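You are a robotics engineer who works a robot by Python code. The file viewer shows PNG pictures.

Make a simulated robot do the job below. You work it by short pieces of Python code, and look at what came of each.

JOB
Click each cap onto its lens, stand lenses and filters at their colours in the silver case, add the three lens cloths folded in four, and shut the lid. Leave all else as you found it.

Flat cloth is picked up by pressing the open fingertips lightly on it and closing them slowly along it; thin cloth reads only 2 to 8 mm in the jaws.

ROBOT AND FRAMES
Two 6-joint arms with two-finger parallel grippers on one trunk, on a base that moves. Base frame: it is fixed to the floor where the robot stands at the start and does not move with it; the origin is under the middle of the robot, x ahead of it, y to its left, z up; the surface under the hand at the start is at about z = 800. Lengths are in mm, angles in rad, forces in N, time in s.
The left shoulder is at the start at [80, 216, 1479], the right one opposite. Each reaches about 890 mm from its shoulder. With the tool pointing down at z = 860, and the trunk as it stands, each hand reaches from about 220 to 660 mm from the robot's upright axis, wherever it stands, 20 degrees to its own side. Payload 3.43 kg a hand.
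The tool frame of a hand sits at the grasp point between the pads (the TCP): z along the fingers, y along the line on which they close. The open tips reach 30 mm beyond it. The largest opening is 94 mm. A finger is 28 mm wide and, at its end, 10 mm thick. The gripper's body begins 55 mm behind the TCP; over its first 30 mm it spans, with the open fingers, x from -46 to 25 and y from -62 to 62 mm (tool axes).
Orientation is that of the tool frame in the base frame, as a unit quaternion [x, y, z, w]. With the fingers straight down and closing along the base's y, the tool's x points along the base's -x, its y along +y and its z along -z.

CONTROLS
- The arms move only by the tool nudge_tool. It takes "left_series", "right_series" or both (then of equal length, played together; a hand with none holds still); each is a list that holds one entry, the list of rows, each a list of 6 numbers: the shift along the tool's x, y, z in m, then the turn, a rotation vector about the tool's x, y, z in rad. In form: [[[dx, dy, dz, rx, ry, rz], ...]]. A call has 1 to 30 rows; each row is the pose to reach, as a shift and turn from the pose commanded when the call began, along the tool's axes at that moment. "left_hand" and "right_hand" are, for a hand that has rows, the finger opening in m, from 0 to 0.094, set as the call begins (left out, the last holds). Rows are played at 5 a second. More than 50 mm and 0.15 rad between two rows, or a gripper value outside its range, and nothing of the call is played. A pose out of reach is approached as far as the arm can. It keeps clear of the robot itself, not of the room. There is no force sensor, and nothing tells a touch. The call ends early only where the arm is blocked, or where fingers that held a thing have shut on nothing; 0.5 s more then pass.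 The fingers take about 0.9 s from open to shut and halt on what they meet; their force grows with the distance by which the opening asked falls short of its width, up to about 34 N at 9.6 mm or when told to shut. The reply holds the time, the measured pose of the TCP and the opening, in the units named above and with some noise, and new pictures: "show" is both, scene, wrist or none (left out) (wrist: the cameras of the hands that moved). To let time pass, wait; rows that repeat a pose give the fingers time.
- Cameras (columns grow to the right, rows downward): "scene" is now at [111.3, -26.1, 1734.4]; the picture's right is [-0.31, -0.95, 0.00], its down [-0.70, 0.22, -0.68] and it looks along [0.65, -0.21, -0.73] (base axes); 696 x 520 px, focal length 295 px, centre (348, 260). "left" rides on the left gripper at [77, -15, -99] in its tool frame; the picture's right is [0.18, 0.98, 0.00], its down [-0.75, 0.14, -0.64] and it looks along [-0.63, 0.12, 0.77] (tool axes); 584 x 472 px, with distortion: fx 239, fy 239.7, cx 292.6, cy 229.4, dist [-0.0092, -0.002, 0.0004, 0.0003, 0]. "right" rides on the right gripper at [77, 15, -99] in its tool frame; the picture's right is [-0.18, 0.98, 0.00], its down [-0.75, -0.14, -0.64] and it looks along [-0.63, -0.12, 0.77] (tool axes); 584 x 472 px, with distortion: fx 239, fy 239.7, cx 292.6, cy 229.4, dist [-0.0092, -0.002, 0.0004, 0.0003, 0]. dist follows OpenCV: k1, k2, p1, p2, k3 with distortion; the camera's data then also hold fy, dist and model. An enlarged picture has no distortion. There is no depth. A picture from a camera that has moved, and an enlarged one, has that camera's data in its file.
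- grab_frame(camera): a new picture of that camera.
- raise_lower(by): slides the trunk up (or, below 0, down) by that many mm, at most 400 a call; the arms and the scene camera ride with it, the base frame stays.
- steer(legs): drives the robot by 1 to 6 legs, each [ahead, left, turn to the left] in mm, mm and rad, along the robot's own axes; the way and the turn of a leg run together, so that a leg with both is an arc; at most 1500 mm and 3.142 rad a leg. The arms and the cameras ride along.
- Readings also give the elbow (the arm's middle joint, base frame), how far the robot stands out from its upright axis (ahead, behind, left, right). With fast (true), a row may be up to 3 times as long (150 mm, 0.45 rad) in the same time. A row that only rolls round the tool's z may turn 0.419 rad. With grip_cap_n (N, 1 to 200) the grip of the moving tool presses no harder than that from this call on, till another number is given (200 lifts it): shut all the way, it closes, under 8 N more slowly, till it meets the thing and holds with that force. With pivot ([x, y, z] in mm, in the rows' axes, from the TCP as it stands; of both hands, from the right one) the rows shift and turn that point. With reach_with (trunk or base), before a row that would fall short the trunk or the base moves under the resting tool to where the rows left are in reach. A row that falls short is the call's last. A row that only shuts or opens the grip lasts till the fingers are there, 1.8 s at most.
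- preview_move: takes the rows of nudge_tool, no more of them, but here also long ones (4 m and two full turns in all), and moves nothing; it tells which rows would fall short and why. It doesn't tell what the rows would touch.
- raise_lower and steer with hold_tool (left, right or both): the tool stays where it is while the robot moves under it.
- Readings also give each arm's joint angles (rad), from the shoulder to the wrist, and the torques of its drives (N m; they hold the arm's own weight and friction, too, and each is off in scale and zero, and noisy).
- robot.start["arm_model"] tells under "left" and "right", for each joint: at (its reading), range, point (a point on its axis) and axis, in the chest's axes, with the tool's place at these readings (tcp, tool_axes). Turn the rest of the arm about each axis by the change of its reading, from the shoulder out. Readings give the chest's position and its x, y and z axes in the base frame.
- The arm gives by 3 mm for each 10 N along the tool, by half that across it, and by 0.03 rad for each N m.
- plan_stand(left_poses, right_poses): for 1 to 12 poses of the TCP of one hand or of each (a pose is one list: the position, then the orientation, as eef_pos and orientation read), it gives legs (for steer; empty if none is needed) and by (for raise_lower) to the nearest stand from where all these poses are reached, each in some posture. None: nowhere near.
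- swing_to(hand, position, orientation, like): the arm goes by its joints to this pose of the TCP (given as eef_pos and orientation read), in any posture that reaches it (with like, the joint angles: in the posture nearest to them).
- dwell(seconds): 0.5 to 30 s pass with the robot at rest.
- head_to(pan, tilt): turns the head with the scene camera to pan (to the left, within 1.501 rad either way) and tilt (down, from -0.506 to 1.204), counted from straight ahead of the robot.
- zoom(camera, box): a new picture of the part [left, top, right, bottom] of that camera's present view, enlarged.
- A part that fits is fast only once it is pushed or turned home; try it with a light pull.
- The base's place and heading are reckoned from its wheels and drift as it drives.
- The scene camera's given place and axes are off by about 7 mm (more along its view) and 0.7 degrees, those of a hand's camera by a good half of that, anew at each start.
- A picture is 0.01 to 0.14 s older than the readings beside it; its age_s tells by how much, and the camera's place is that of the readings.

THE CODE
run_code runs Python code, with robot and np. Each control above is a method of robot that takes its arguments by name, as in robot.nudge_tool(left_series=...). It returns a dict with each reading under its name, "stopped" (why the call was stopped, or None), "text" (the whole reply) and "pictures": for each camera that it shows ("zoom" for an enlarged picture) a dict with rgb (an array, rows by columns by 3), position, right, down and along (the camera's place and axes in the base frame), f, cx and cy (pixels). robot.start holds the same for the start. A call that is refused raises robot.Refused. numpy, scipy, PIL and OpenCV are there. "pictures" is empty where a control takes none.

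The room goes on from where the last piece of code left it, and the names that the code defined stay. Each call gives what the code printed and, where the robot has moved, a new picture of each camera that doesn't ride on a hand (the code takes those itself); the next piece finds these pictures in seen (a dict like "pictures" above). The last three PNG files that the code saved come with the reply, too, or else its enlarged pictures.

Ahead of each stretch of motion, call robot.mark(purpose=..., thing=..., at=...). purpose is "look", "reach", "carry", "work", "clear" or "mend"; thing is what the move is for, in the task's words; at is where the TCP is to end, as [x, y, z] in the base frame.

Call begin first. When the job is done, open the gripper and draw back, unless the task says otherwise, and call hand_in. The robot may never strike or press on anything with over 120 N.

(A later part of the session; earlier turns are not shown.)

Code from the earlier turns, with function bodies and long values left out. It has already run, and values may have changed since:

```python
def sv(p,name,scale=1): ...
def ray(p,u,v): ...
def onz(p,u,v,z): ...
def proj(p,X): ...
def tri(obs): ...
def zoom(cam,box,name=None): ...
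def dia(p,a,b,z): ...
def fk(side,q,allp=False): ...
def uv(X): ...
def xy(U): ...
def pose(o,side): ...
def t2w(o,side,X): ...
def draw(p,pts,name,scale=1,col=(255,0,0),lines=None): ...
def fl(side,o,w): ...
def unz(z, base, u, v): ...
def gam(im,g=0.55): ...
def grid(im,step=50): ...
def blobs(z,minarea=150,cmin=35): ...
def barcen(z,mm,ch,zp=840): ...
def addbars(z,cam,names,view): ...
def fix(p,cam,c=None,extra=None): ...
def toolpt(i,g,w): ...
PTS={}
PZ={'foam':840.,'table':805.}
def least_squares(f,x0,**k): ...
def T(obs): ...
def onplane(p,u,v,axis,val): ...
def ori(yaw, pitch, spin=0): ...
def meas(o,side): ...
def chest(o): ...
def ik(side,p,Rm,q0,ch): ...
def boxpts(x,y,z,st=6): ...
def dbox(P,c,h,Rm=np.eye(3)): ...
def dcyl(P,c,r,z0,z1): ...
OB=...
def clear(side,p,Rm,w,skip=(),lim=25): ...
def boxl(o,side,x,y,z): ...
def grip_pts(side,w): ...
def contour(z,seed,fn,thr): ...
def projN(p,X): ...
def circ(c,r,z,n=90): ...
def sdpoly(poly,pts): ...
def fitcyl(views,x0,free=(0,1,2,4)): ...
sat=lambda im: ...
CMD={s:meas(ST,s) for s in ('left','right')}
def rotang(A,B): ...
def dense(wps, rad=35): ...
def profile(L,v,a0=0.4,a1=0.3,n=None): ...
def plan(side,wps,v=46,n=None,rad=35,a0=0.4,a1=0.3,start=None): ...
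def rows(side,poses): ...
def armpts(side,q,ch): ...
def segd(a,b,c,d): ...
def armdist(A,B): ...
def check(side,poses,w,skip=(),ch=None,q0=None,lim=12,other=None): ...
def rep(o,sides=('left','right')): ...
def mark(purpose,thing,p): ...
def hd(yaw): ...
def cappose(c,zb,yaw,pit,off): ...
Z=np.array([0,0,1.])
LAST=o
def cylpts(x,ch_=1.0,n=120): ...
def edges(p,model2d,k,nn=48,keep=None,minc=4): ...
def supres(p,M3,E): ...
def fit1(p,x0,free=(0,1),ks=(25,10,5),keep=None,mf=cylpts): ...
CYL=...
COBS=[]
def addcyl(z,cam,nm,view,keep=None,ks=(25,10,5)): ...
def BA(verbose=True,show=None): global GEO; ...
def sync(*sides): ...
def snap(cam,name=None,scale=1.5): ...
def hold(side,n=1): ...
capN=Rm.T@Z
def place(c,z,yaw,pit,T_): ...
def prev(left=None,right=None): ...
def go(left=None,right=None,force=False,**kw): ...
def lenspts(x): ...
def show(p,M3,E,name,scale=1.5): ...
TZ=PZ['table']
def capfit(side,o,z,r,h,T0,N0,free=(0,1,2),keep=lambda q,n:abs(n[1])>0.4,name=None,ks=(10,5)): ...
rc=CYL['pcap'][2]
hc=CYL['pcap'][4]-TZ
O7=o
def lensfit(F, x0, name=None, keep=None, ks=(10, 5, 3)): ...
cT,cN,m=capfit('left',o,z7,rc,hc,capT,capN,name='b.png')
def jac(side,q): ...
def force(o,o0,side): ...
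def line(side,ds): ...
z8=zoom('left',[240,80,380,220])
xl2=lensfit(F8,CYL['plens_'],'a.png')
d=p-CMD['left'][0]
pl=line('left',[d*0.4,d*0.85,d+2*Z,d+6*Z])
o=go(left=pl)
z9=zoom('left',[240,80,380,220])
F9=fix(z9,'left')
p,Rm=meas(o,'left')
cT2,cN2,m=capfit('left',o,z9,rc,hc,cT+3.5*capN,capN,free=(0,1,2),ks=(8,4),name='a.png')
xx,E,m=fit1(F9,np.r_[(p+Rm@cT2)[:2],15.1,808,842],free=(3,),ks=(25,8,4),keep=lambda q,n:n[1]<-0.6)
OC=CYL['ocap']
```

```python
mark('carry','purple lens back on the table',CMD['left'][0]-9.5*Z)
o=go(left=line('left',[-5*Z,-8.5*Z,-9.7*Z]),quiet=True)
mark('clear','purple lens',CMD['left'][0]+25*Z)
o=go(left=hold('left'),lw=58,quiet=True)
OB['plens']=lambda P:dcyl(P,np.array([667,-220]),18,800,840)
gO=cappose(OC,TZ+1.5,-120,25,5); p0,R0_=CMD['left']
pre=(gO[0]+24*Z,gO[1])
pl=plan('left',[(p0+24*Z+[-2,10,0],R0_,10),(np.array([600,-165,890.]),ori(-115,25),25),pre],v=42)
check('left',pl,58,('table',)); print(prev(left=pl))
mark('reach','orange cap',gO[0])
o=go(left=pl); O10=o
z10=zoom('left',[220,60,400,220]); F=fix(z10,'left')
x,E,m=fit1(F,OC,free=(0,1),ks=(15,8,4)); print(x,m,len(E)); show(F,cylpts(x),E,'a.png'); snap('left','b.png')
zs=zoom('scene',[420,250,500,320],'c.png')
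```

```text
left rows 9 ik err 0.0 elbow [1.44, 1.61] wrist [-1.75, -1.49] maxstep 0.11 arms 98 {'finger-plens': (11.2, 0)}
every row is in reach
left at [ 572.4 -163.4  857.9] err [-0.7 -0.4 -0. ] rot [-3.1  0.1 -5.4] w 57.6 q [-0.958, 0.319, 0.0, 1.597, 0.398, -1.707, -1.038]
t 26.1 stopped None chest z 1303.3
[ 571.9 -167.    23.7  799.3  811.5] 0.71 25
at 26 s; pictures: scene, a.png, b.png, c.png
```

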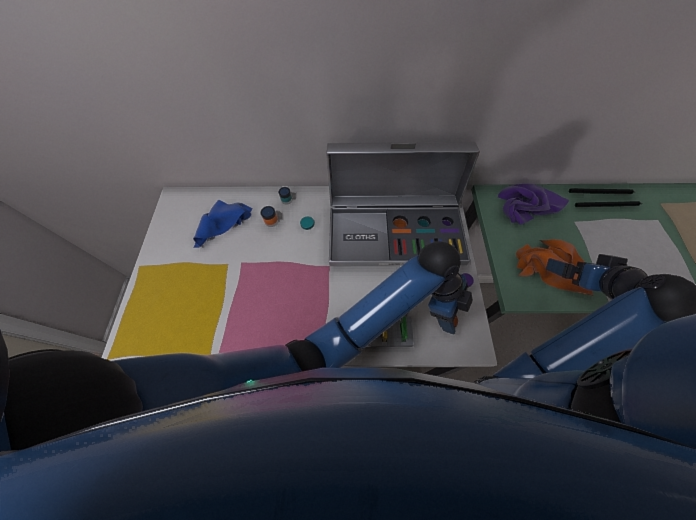

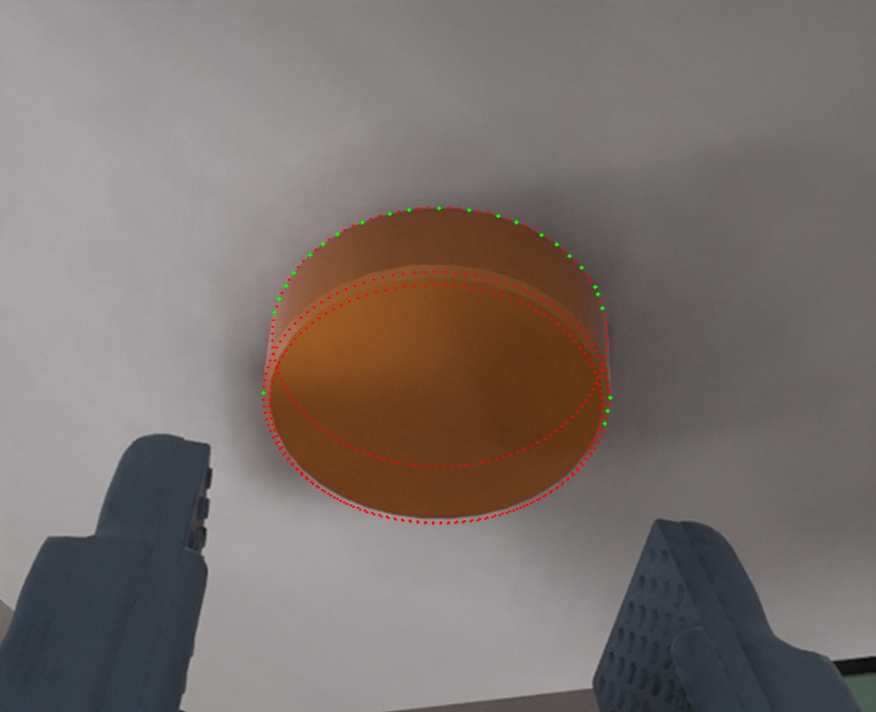

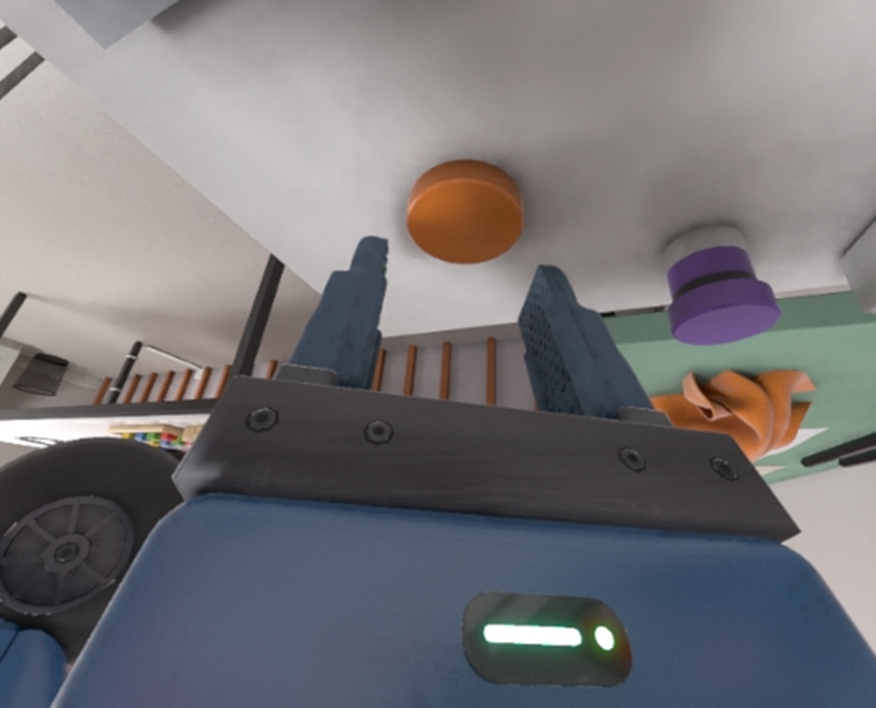

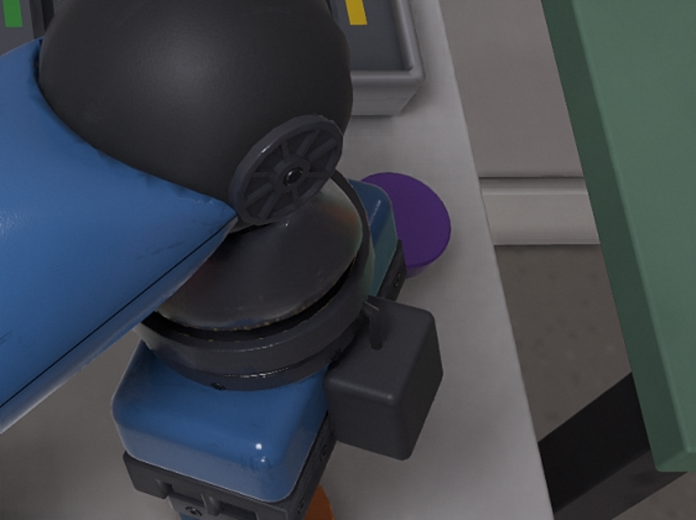

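```python
OC=np.r_[OC[:2],23.9,TZ,TZ+11]
x,E,m=fit1(F,OC,free=(0,1),ks=(15,8,4)); print(x,m,len(E)); CYL['ocap']=x.copy(); COBS.append((z10,'left','ocap',E,'L10'))
zpl=zoom('left',[420,130,550,245],'c.png')
sync('left')
gO=cappose(x,TZ+1.4,-120,25,4.5)
o=go(left=plan('left',[gO],v=16))
o=go(left=hold('left'),lw=0); O11=o
z11=zoom('left',[220,100,400,250]); p,Rm=meas(o,'left')
cTo,cNo,m=capfit('left',o,z11,23.9,11,Rm.T@(np.r_[x[:2],TZ]-p),Rm.T@Z,name='a.png'); print(cTo,cNo*100,m)
OLN=uv(PTS['olens'])
S12=snap('scene'); zo=zoom('scene',[245,175,325,240]); Fo=fix(zo,'scene')
xo,E,m=fit1(Fo,[OLN[0],OLN[1],21,TZ,849],free=(0,1,2,4),ks=(8,4)); print('olens',xo,m); CYL['olens_']=xo.copy(); COBS.append((zo,'scene','olens_',E,'S12'))
xt,E2,m=fit1(Fo,[955,272,18,TZ,842],free=(0,1,2,4),ks=(10,4)); print('tlens',xt,m); CYL['tlens_']=xt.copy(); COBS.append((zo,'scene','tlens_',E2,'S12'))
show(Fo,np.vstack([cylpts(xo),cylpts(xt)]),np.vstack([E,E2]),'b.png')
```

```text
[ 571.8 -167.2   23.9  799.3  810.3] 0.41 41
left at [ 574.5 -163.   833. ] err [ 0.4  0.3 -0.8] rot [-1.   0.4  3.5] w 57.6 q [-0.955, 0.307, 0.0, 1.536, 0.394, -1.639, -1.059]
t 27.2 stopped None chest z 1303.3
left at [ 575.  -163.3  833.2] err [ 0.9  0.  -0.6] rot [-0.4  3.4  4.8] w 46.8 q [-0.955, 0.309, 0.0, 1.534, 0.394, -1.641, -1.059]
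t 28.4 stopped None chest z 1303.3
[10.   1.7 32.9] [-42.4  -0.3 -90.5] 0.33
olens [876.9 311.6  20.8 799.3 849.5] 0.1
tlens [956.2 273.   17.8 799.3 842.6] 0.07
at 28 s; pictures: scene, c.png, a.png, b.png
```

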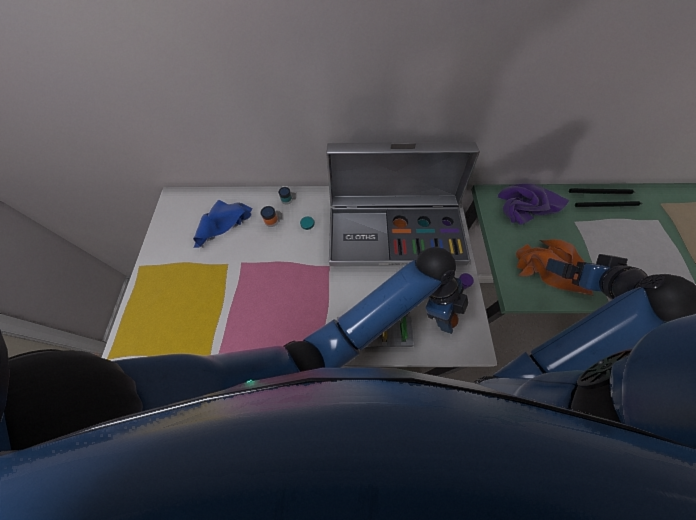

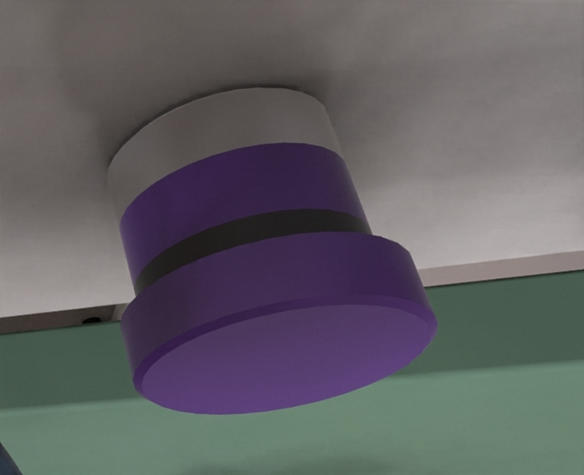

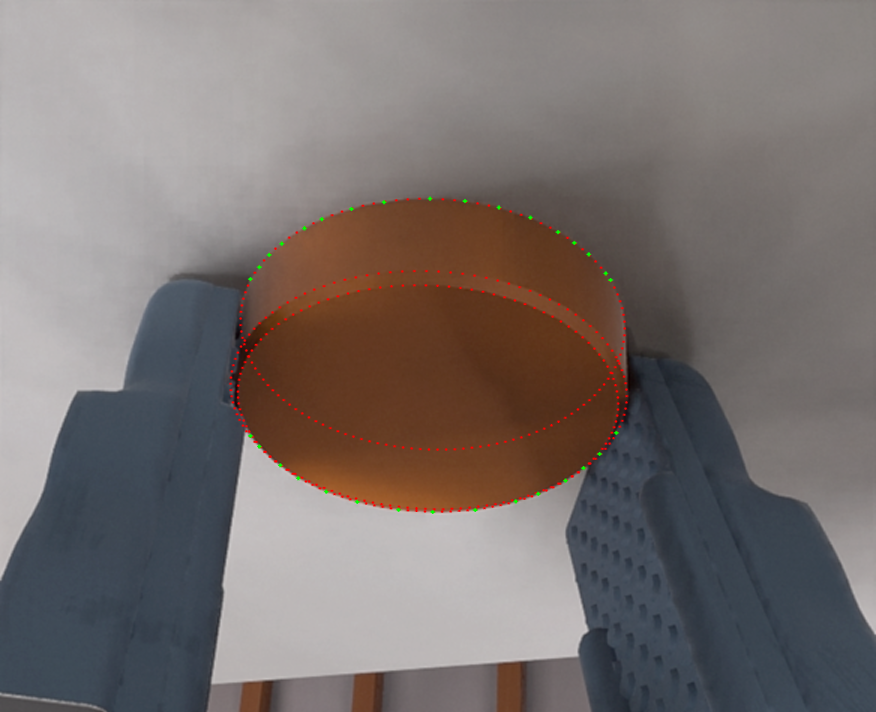

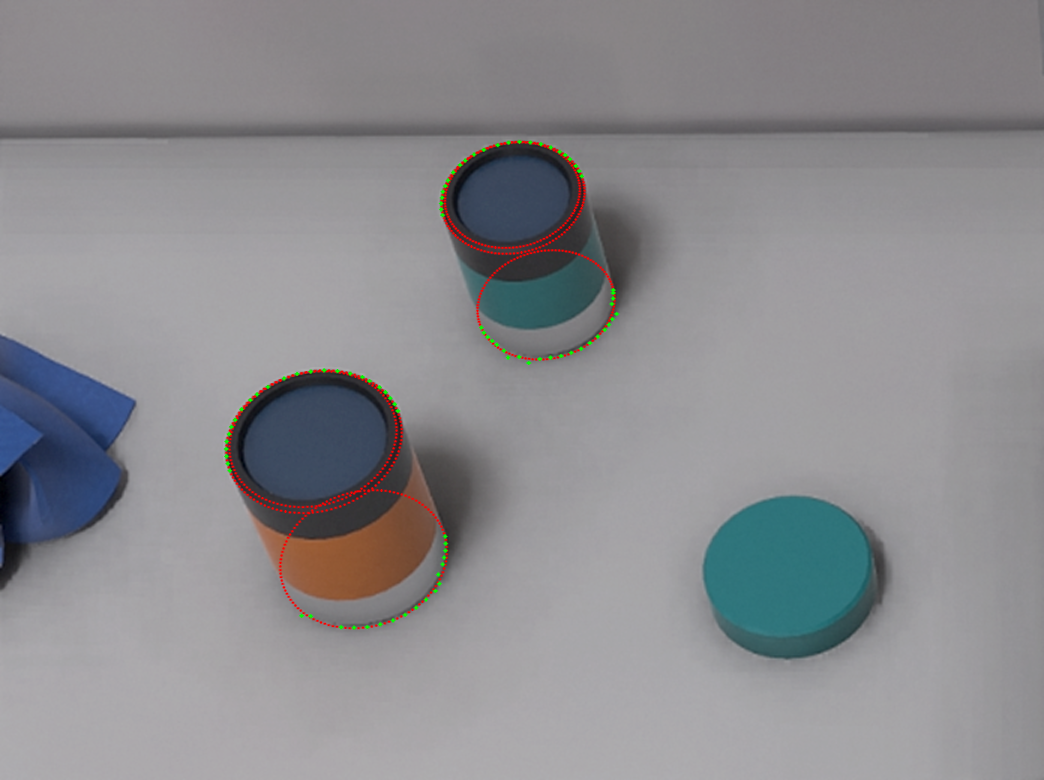

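```python
p0,R0_=CMD['left']; cTo[1]=0.8
tg=place(xo,xo[4]+7,-30,25,cTo)
pl=plan('left',[(p0+35*Z+[4,2,0],R0_,15),(np.array([670,-75,900.]),ori(-95,25),70),(tg[0]+[-14,-18,16],ori(-32,25),20),tg])
check('left',pl,48,('table',)); print(prev(left=pl))
mark('carry','orange cap onto orange lens',tg[0]-12*Z)
o=go(left=pl); O13=o
def align(o,lens,rc,cT,cN,side='left',box=[225,50,395,240]):
    z=zoom(side,box); F=fix(z,side); p,Rm=meas(o,side)
    xl=lensfit(F,lens,ks=(12,6,3)); cT2,cN2,m=capfit(side,o,z,rc,11,cT,cN); cb=p+Rm@cT2
    print('lens',xl,'cap in tool',cT2,m,'cap bottom',cb,'overlap',round(lens[4]-cb[2],1),'tilt',(Rm@cN2)[:2]*1000)
    N0=Rm@cN2; e1=np.cross([0,1,0],N0); e1/=np.linalg.norm(e1); B=np.c_[e1,np.cross(N0,e1),N0]
    show(F,np.vstack([cylpts(xl[0]),cb+cylpts([0,0,rc,0,11])@B.T]),None,'a.png')
    return xl[0],cT2,cb
xl,cT,cb=align(o,xo,23.9,cTo,cNo)
```

```text
left rows 16 ik err 0.0 elbow [1.58, 1.96] wrist [-1.82, -1.67] maxstep 0.1 arms 103 {'finger-olens': (6.9, 15)}
every row is in reach
left at [871.  315.5 891. ] err [-1.4  2.2  0.4] rot [2.4 2.1 1.5] w 46.8 q [0.159, 0.311, 0.0, 1.719, 0.265, -1.679, -0.599]
t 32.1 stopped None chest z 1303.3
lens (array([877.2, 311.1,  20.8, 799.3, 849.5]), 18, 0.25) cap in tool [ 9.7 -0.3 33.3] 0.35 cap bottom [875.4 312.7 856.7] overlap -7.2 tilt [ 2.5 -5.8]
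at 32 s; pictures: scene, a.png
```

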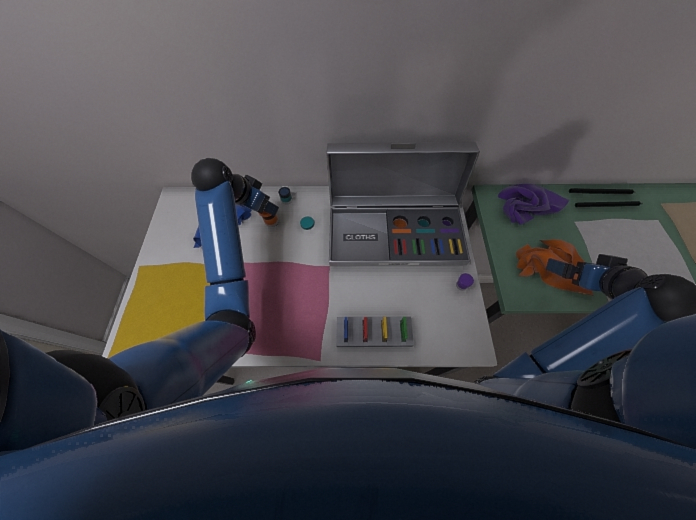

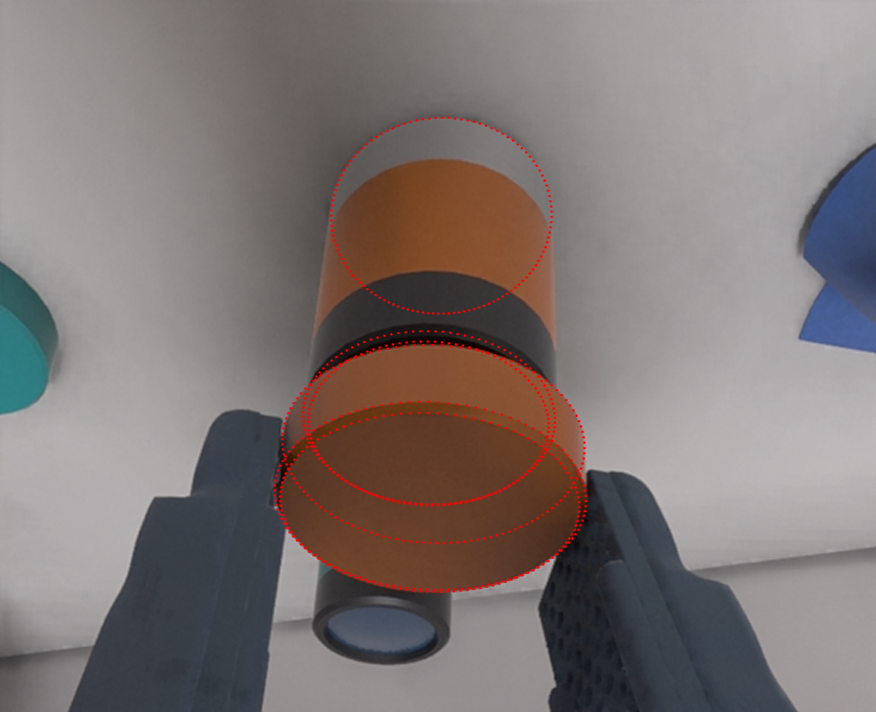

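```python
xl[4]=848.3
def press(cb,xl,yaw,extra,ref):
    dxy=np.r_[xl[:2]-cb[:2],0]; g=cb[2]-xl[4]; fw=hd(yaw)*0.08
    ds=[dxy-(g-4)*Z,dxy-g*Z,dxy-(g+4)*Z]
    for e in np.linspace(0,extra,5)[1:]: ds.append(dxy-(g+5.3+e)*Z+e*fw)
    o=go(left=line('left',ds)); print('force',force(o,ref,'left')[0]); return o
mark('work','press orange cap home',CMD['left'][0]-14*Z)
o=press(cb,xl,-30,13,O13)
xl2,cT2,cb2=align(o,xl,23.9,cT,cNo)
```

```text
left at [872.4 313.7 877.1] err [-2.7  2.5 13.2] rot [ -1.3 -14.1   0.9] w 46.8 q [0.155, 0.3, 0.0, 1.677, 0.269, -1.616, -0.611]
t 33.9 stopped None chest z 1303.4
force [  3.3  -1.7 -24.1]
lens (array([877.7, 310.4,  20.8, 799.3, 848.3]), 20, 0.46) cap in tool [ 9.7 -0.3 33.5] 0.42 cap bottom [877.5 310.7 842.7] overlap 5.6 tilt [-13.7  -2.1]
at 34 s; pictures: scene, a.png
```

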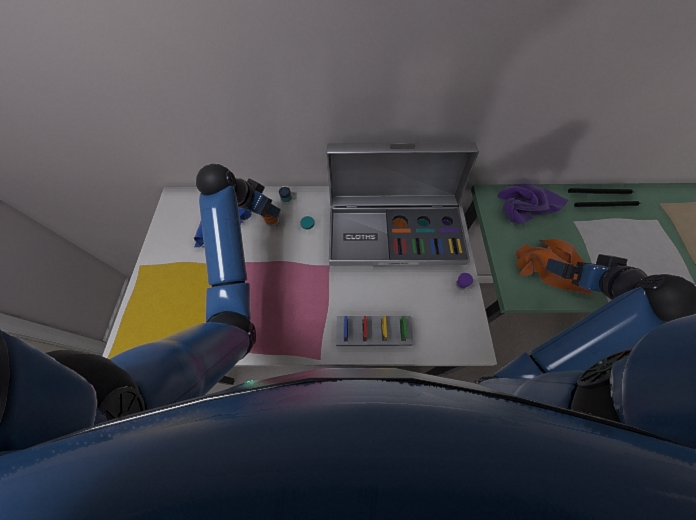

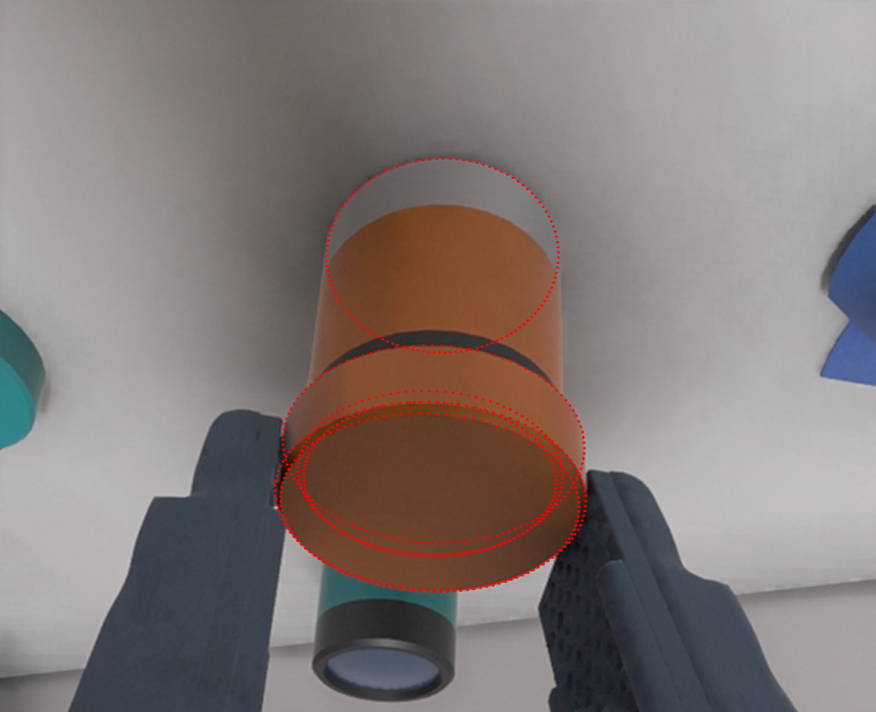

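```python
def pull(side='left',up=5):
    p,Rm=meas(LAST,side); d=p-CMD[side][0]
    return go(left=line('left',[d*0.5,d*0.95,d+up*0.6*Z,d+up*Z]))
def footfit(o,cT,cN,rc,rl,hl,box=[225,50,395,240],lift=5):
    z=zoom('left',box); F=fix(z,'left'); p,Rm=meas(o,'left')
    cT2,_,m=capfit('left',o,z,rc,11,cT,cN,ks=(14,8,4)); cb=p+Rm@cT2
    xx,E,m2=fit1(F,np.r_[cb[:2],rl,TZ+lift,TZ+lift+hl],free=(3,),ks=(25,8,4),keep=lambda q,n:n[1]<-0.6)
    print('cap',cT2,cb,'foot above table',round(xx[3]-TZ,1),'overlap',round(hl-(cb[2]-xx[3]),1),m,m2); show(F,circ(cb[:2],rl,TZ),E,'a.png'); return xx[3]-TZ,cT2,cb
mark('work','light pull on orange cap',meas(LAST,'left')[0]+5*Z)
o=pull()
h,cT3,cb3=footfit(o,cT2,cNo,23.9,20.9,49)
```

```text
left at [871.4 315.3 881.6] err [-1.   1.6 -0.5] rot [2.2 0.1 1.7] w 46.8 q [0.159, 0.302, 0.0, 1.7, 0.267, -1.649, -0.606]
t 35.0 stopped None chest z 1303.2
cap [ 9.7 -0.1 33.5] [876.  312.6 847.1] foot above table 4.7 overlap 5.8 0.56 0.21
at 35 s; pictures: scene, a.png
```

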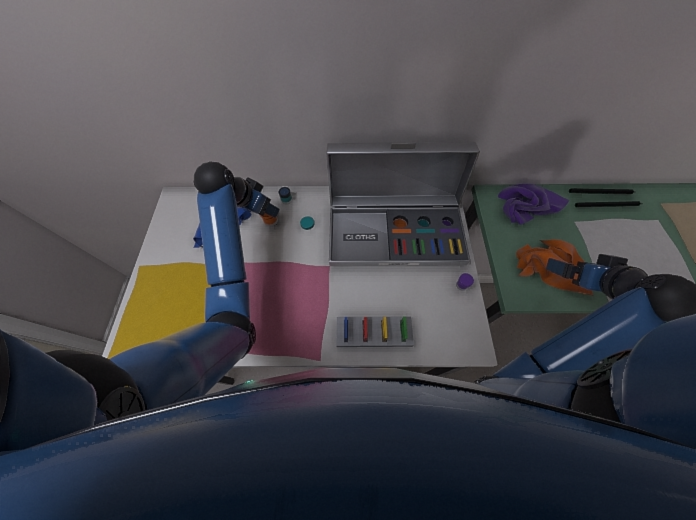

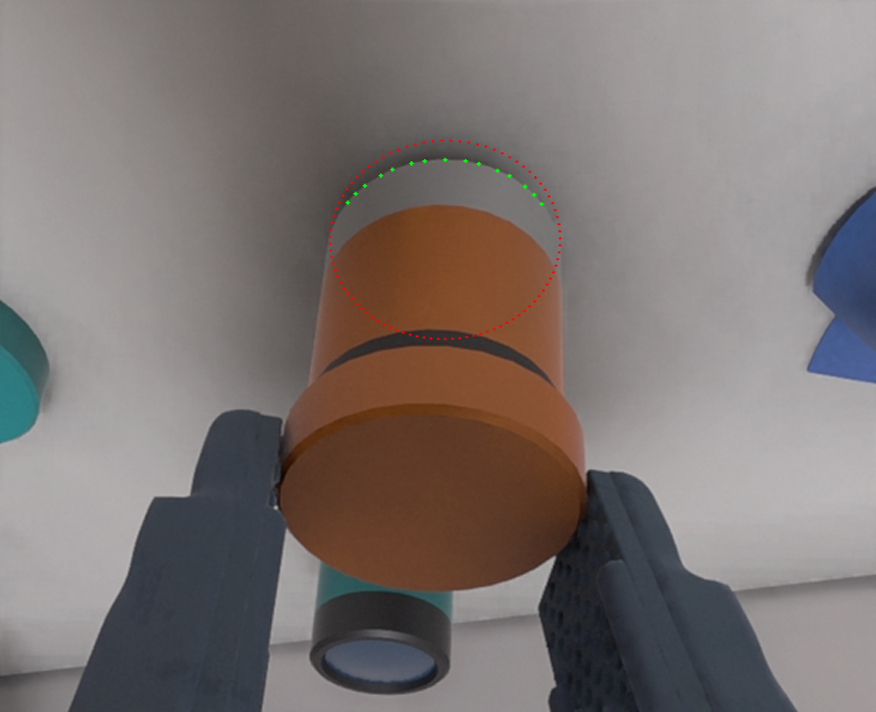

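```python
mark('carry','orange lens back on the table',CMD['left'][0]-5*Z)
o=go(left=line('left',[-3*Z,-(h+0.4)*Z]),quiet=True)
mark('clear','orange lens',CMD['left'][0]+20*Z)
o=go(left=hold('left'),lw=60,quiet=True)
OB['olens']=lambda P:dcyl(P,np.array([876.5,312]),24,800,854); OB['tlens']=lambda P:dcyl(P,np.array([956,273]),18,800,842)
TC=CYL['tcap']; sync('left'); p0,R0_=CMD['left']
gT=cappose(TC,TZ+1.4,-22,25,4.5); pre=(gT[0]+22*Z,gT[1])
pl=plan('left',[(p0+22*Z+[-6,0,0],R0_,10),(np.array([860,225,900.]),ori(-24,25),25),pre],v=42)
check('left',pl,60,('table',)); print(prev(left=pl))
mark('reach','teal cap',gT[0])
o=go(left=pl); O14=o
z14=zoom('left',[220,60,400,220]); F=fix(z14,'left')
x,E,m=fit1(F,TC,free=(0,1),ks=(15,8,4)); print(x,m,len(E)); show(F,cylpts(x),E,'a.png'); COBS.append((z14,'left','tcap',E,'L14'))
assert np.linalg.norm(x[:2]-TC[:2])<3
sync('left'); gT=cappose(x,TZ+1.4,-22,25,4.5)
o=go(left=plan('left',[gT],v=16))
o=go(left=hold('left'),lw=0); O15=o
z15=zoom('left',[220,100,400,250]); p,Rm=meas(o,'left')
cTt,cNt,m=capfit('left',o,z15,21,11,Rm.T@(np.r_[x[:2],TZ]-p),Rm.T@Z,name='b.png'); print(cTt,cNt*100,m)
```

```text
left rows 6 ik err 0.0 elbow [1.7, 1.8] wrist [-1.69, -1.52] maxstep 0.13 arms 311 {'finger-olens': (7.5, 0)}
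every row is in reach
left at [862.7 204.9 856.1] err [0.1 0.  0.3] rot [ 2.2 -0.6  1. ] w 59.6 q [-0.117, 0.241, 0.0, 1.705, 0.106, -1.524, -0.241]
t 38.2 stopped None chest z 1303.3
[865.8 203.2  21.  799.3 810.2] 0.99 42
left at [861.8 204.8 834. ] err [ 0.2 -0.   0.2] rot [-7.5 -0.2 -1. ] w 59.6 q [-0.113, 0.223, 0.0, 1.656, 0.119, -1.457, -0.251]
t 39.4 stopped None chest z 1303.3
left at [861.4 204.7 833.6] err [-0.2 -0.2 -0.2] rot [-7.5 -0.2 -1. ] w 41.2 q [-0.113, 0.223, 0.0, 1.656, 0.119, -1.456, -0.251]
t 40.5 stopped None chest z 1303.3
[10.4 -0.1 34.2] [-42.5  -0.7 -90.5] 0.26
at 41 s; pictures: scene, a.png, b.png
```

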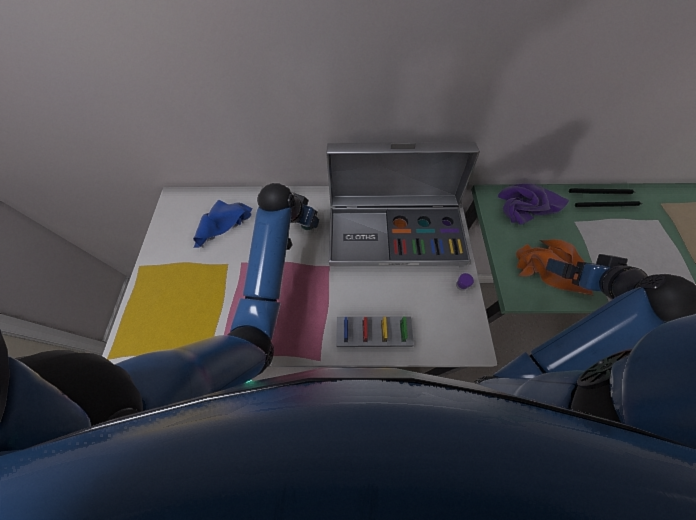

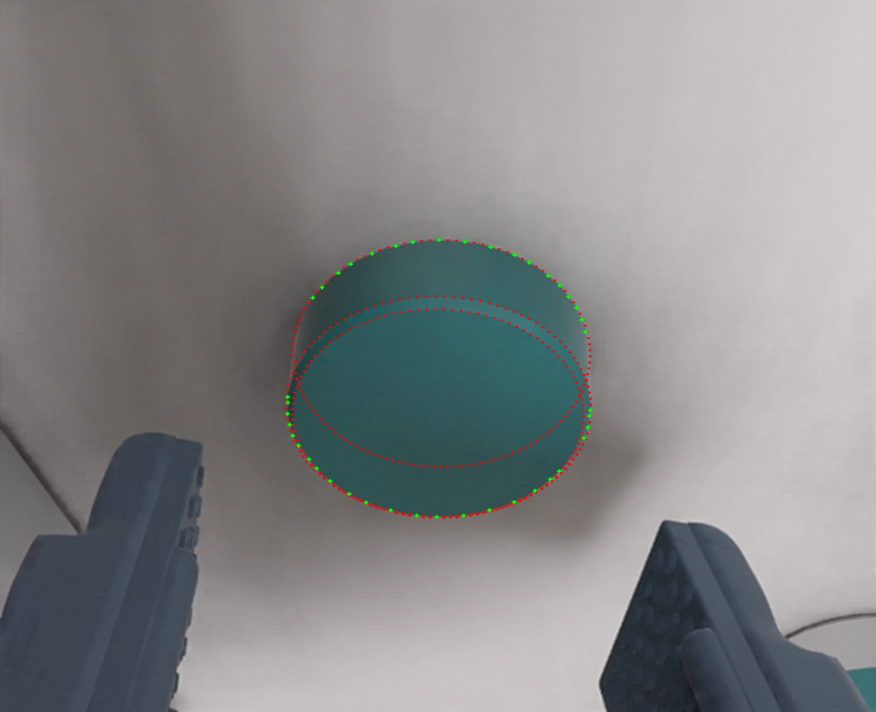

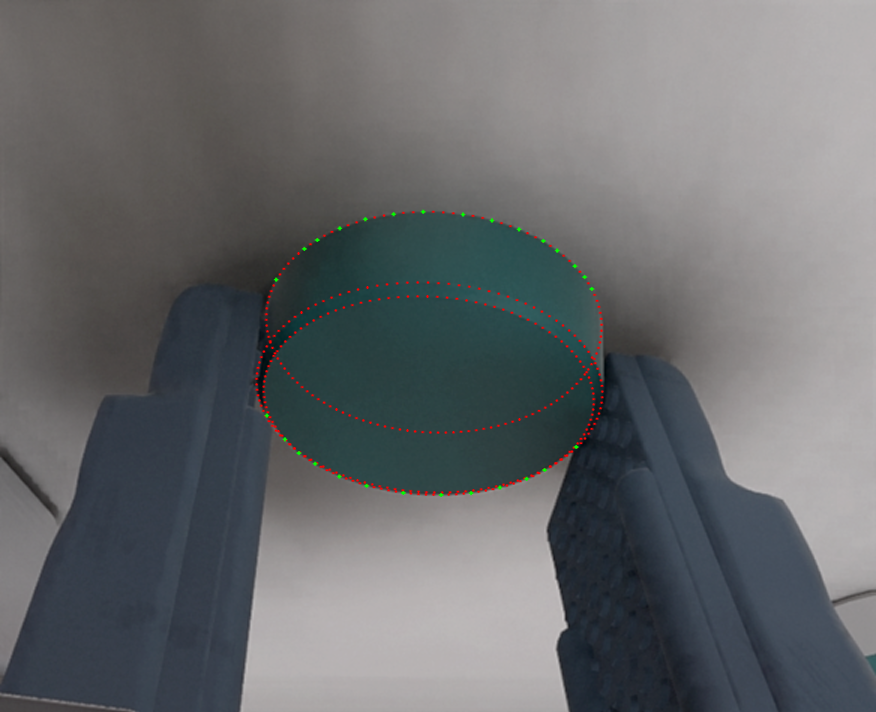

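```python
p0,R0_=CMD['left']; xt[4]=841.5
tg=place(xt,xt[4]+7,-5,25,cTt)
pl=plan('left',[(p0+58*Z+[8,4,0],R0_,25),(tg[0]+[-10,-8,14],ori(-6,25),14),tg],v=42)
check('left',pl,42,('table',)); print(prev(left=pl))
mark('carry','teal cap onto teal lens',tg[0]-12*Z)
o=go(left=pl); O16=o
xl,cT,cb=align(o,xt,21,cTt,cNt)
```

```text
left rows 7 ik err 0.0 elbow [1.43, 1.72] wrist [-1.6, -1.48] maxstep 0.09 arms 311 {'finger-tlens': (9.5, 6)}
every row is in reach
left at [950.6 274.3 884. ] err [-0.5  0.8  0.1] rot [-4.2  0.3  2.8] w 41.2 q [-0.009, 0.475, 0.0, 1.44, 0.033, -1.478, -0.063]
t 42.4 stopped None chest z 1303.3
lens (array([956.3, 272.5,  17.8, 799.3, 841.5]), 20, 0.19) cap in tool [10.6 -0.6 34.1] 0.45 cap bottom [955.4 273.2 848.6] overlap -7.1 tilt [ 2.7 -3. ]
at 42 s; pictures: scene, a.png
```

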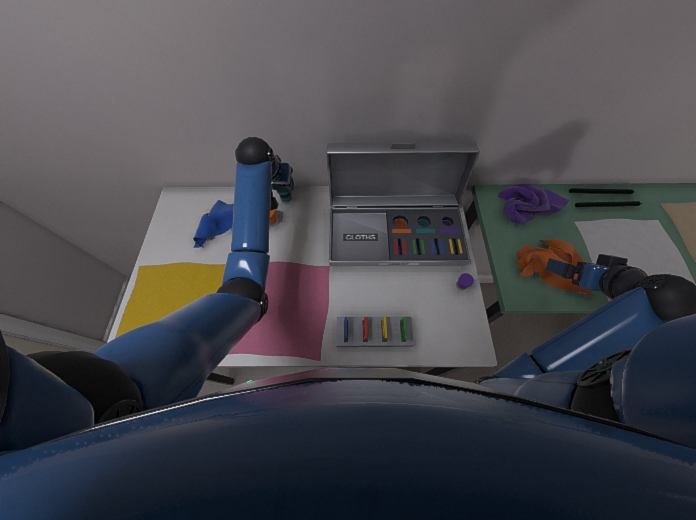

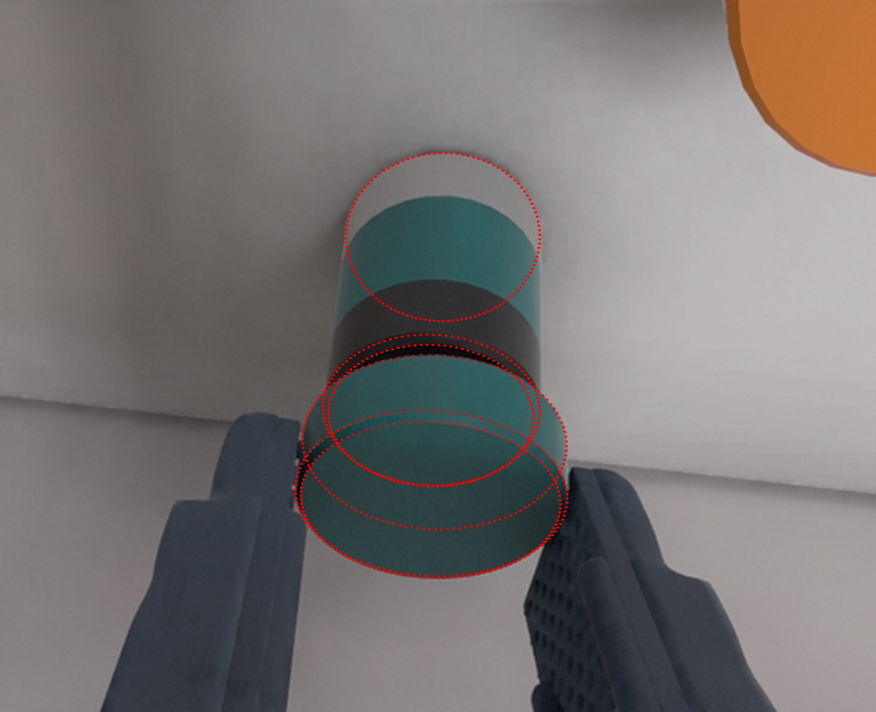

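```python
mark('work','press teal cap home',CMD['left'][0]-13*Z)
o=press(cb,xl,-5,15,O16)
xl2,cT2,cb2=align(o,xl,21,cT,cNt)
```

```text
left at [951.4 273.  870.7] err [-1.9  0.3 14.2] rot [ -4.5 -14.4   2.2] w 41.2 q [-0.01, 0.471, 0.0, 1.391, 0.033, -1.415, -0.063]
t 44.1 stopped None chest z 1303.5
force [  3.9  -1.4 -22.1]
lens (array([956.4, 271.8,  17.8, 799.3, 841.5]), 20, 0.44) cap in tool [10.5 -0.5 34.4] 0.33 cap bottom [956.9 271.9 835.1] overlap 6.4 tilt [-11.9  -2.6]
at 44 s; pictures: scene, a.png
```

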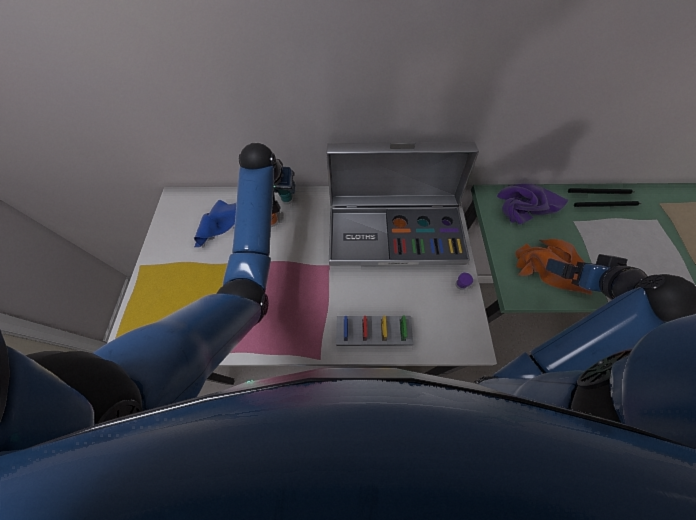

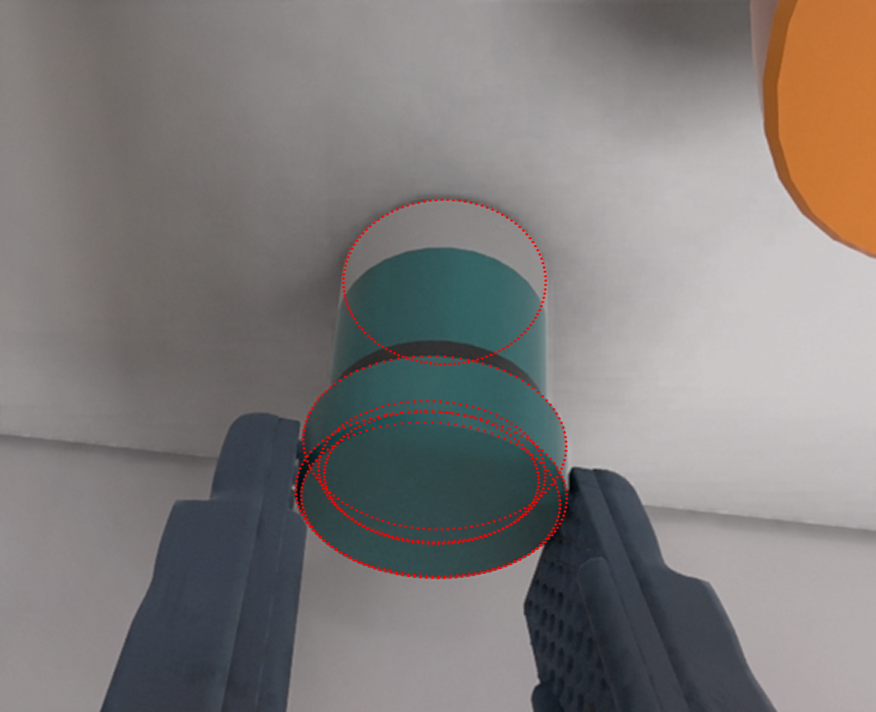

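```python
mark('work','light pull on teal cap',meas(LAST,'left')[0]+6*Z)
o=pull(up=7)
h,cT3,cb3=footfit(o,cT2,cNt,21,17.9,42.2,lift=7)
zw=zoom('scene',[385,208,465,268]); Fw=fix(zw,'scene')
FZ=PZ['foam']
def wellfit(F,x0,keep=None,ks=(6,3),free=(0,1,2)):
    return fit1(F,x0,free=free,ks=ks,keep=keep,mf=lambda x:circ(x[:2],x[2],x[3],180))
WELL={}; M=[];EE=[]
for n,x0 in dict(O=(854,-69.3,23.2),T=(854,-137.4,20.4),P=(854,-205.4,17.5)).items():
    x,E,m=wellfit(Fw,[*x0,FZ],ks=(4,3)); WELL[n]=x; print(n,x,m,len(E)); M.append(circ(x[:2],x[2],x[3],40)); EE.append(E)
zq=dict(Fw); zq['rgb']=gam(Fw['rgb'],0.7); show(zq,np.vstack(M),None,'b.png',2)
print({k:uv(PTS[k]) for k in 'OTP'})
```

```text
left at [951.1 273.  877. ] err [-0.2  0.  -0.7] rot [-4.2  0.3  2.8] w 41.2 q [-0.012, 0.473, 0.0, 1.422, 0.031, -1.459, -0.063]
t 45.4 stopped None chest z 1303.2
cap [10.4 -0.4 34.5] [956.2 272.  841.3] foot above table 5.2 overlap 5.4 0.3 0.25
O [854.3 -69.3  22.  825.3] 0.13 33
T [ 853.9 -137.5   19.3  825.3] 0.25 37
P [ 853.9 -205.6   16.4  825.3] 0.2 37
{'O': array([822.6, -70. , 825.3]), 'T': array([ 822.5, -137.8,  825.3]), 'P': array([ 822.3, -205.7,  825.3])}
at 45 s; pictures: scene, a.png, b.png
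```

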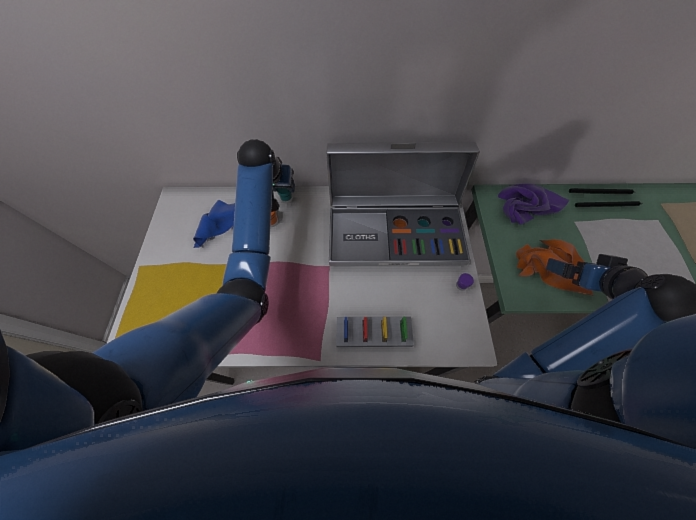

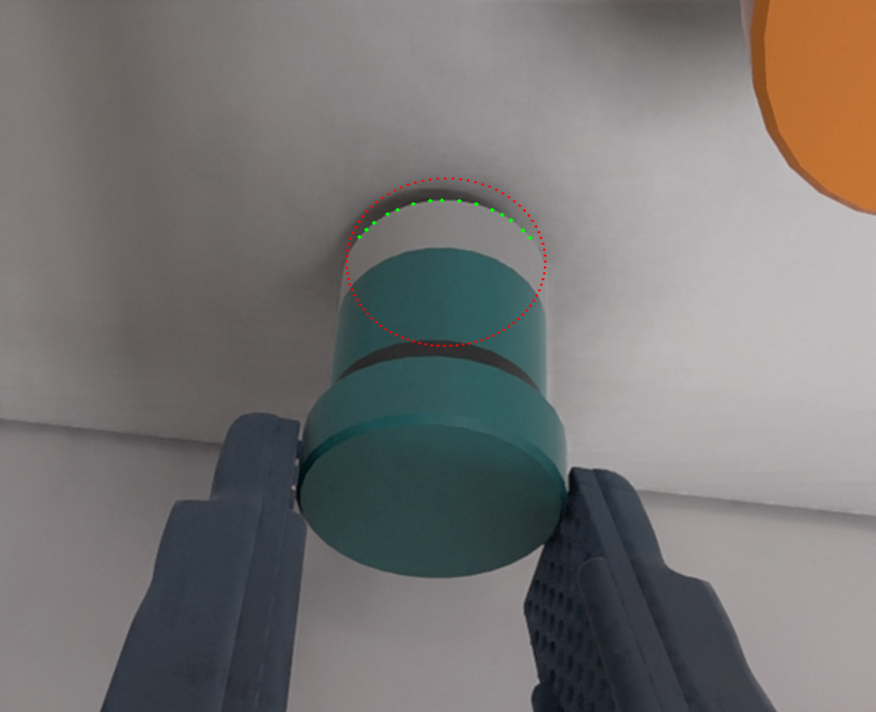

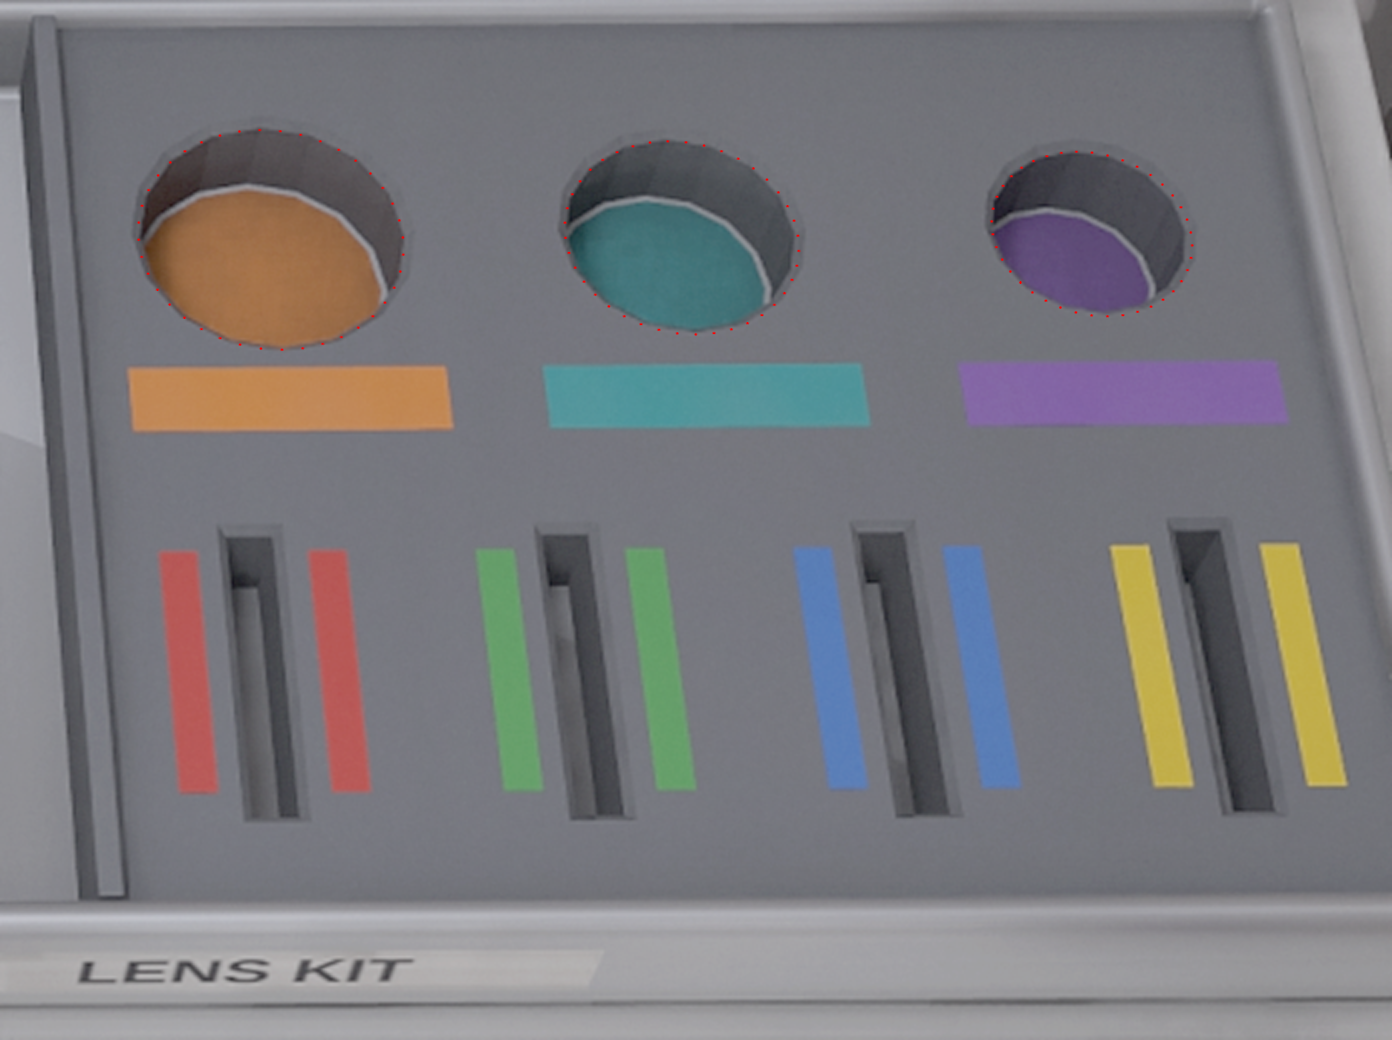

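```python
WC=dict(O=np.array([855,-69.8]),T=np.array([854.8,-137.8]),P=np.array([854.6,-205.8]))
footT=cT3-cNt*36.8; p0,R0_=CMD['left']
tg=place(WC['T'],FZ+6,-30,25,footT)
pl=plan('left',[(p0+[-6,-6,40],R0_,20),(np.array([850,170,925.]),ori(-15,25),50),(tg[0]+[-8,22,22],ori(-29,25),20),tg])
check('left',pl,42,('table','tlens'),lim=20); print(prev(left=pl))
mark('carry','teal lens into its well',tg[0]-28*Z)
o=go(left=pl); O17=o
z17=zoom('left',[215,40,405,200]); F=fix(z17,'left'); p,Rm=meas(o,'left')
foot=p+Rm@footT; print(foot)
q=dict(F); q['rgb']=gam(F['rgb'],0.7); show(q,np.vstack([circ(WC['T'],20.3,FZ,60),circ(foot[:2],17.9,foot[2],60)]),None,'a.png',2); snap('left','b.png')
```

```text
left rows 13 ik err 0.0 elbow [1.17, 1.84] wrist [-1.71, -1.41] maxstep 0.12 arms 217 {}
every row is in reach
left at [ 850.3 -135.1  905.5] err [-0.2  0.   1.7] rot [-8.2 -1.1  0.9] w 41.2 q [-0.73, 0.661, 0.0, 1.185, -0.087, -1.414, 0.209]
t 48.4 stopped None chest z 1303.3
[ 854.6 -138.4  833. ]
at 48 s; pictures: scene, a.png, b.png
```

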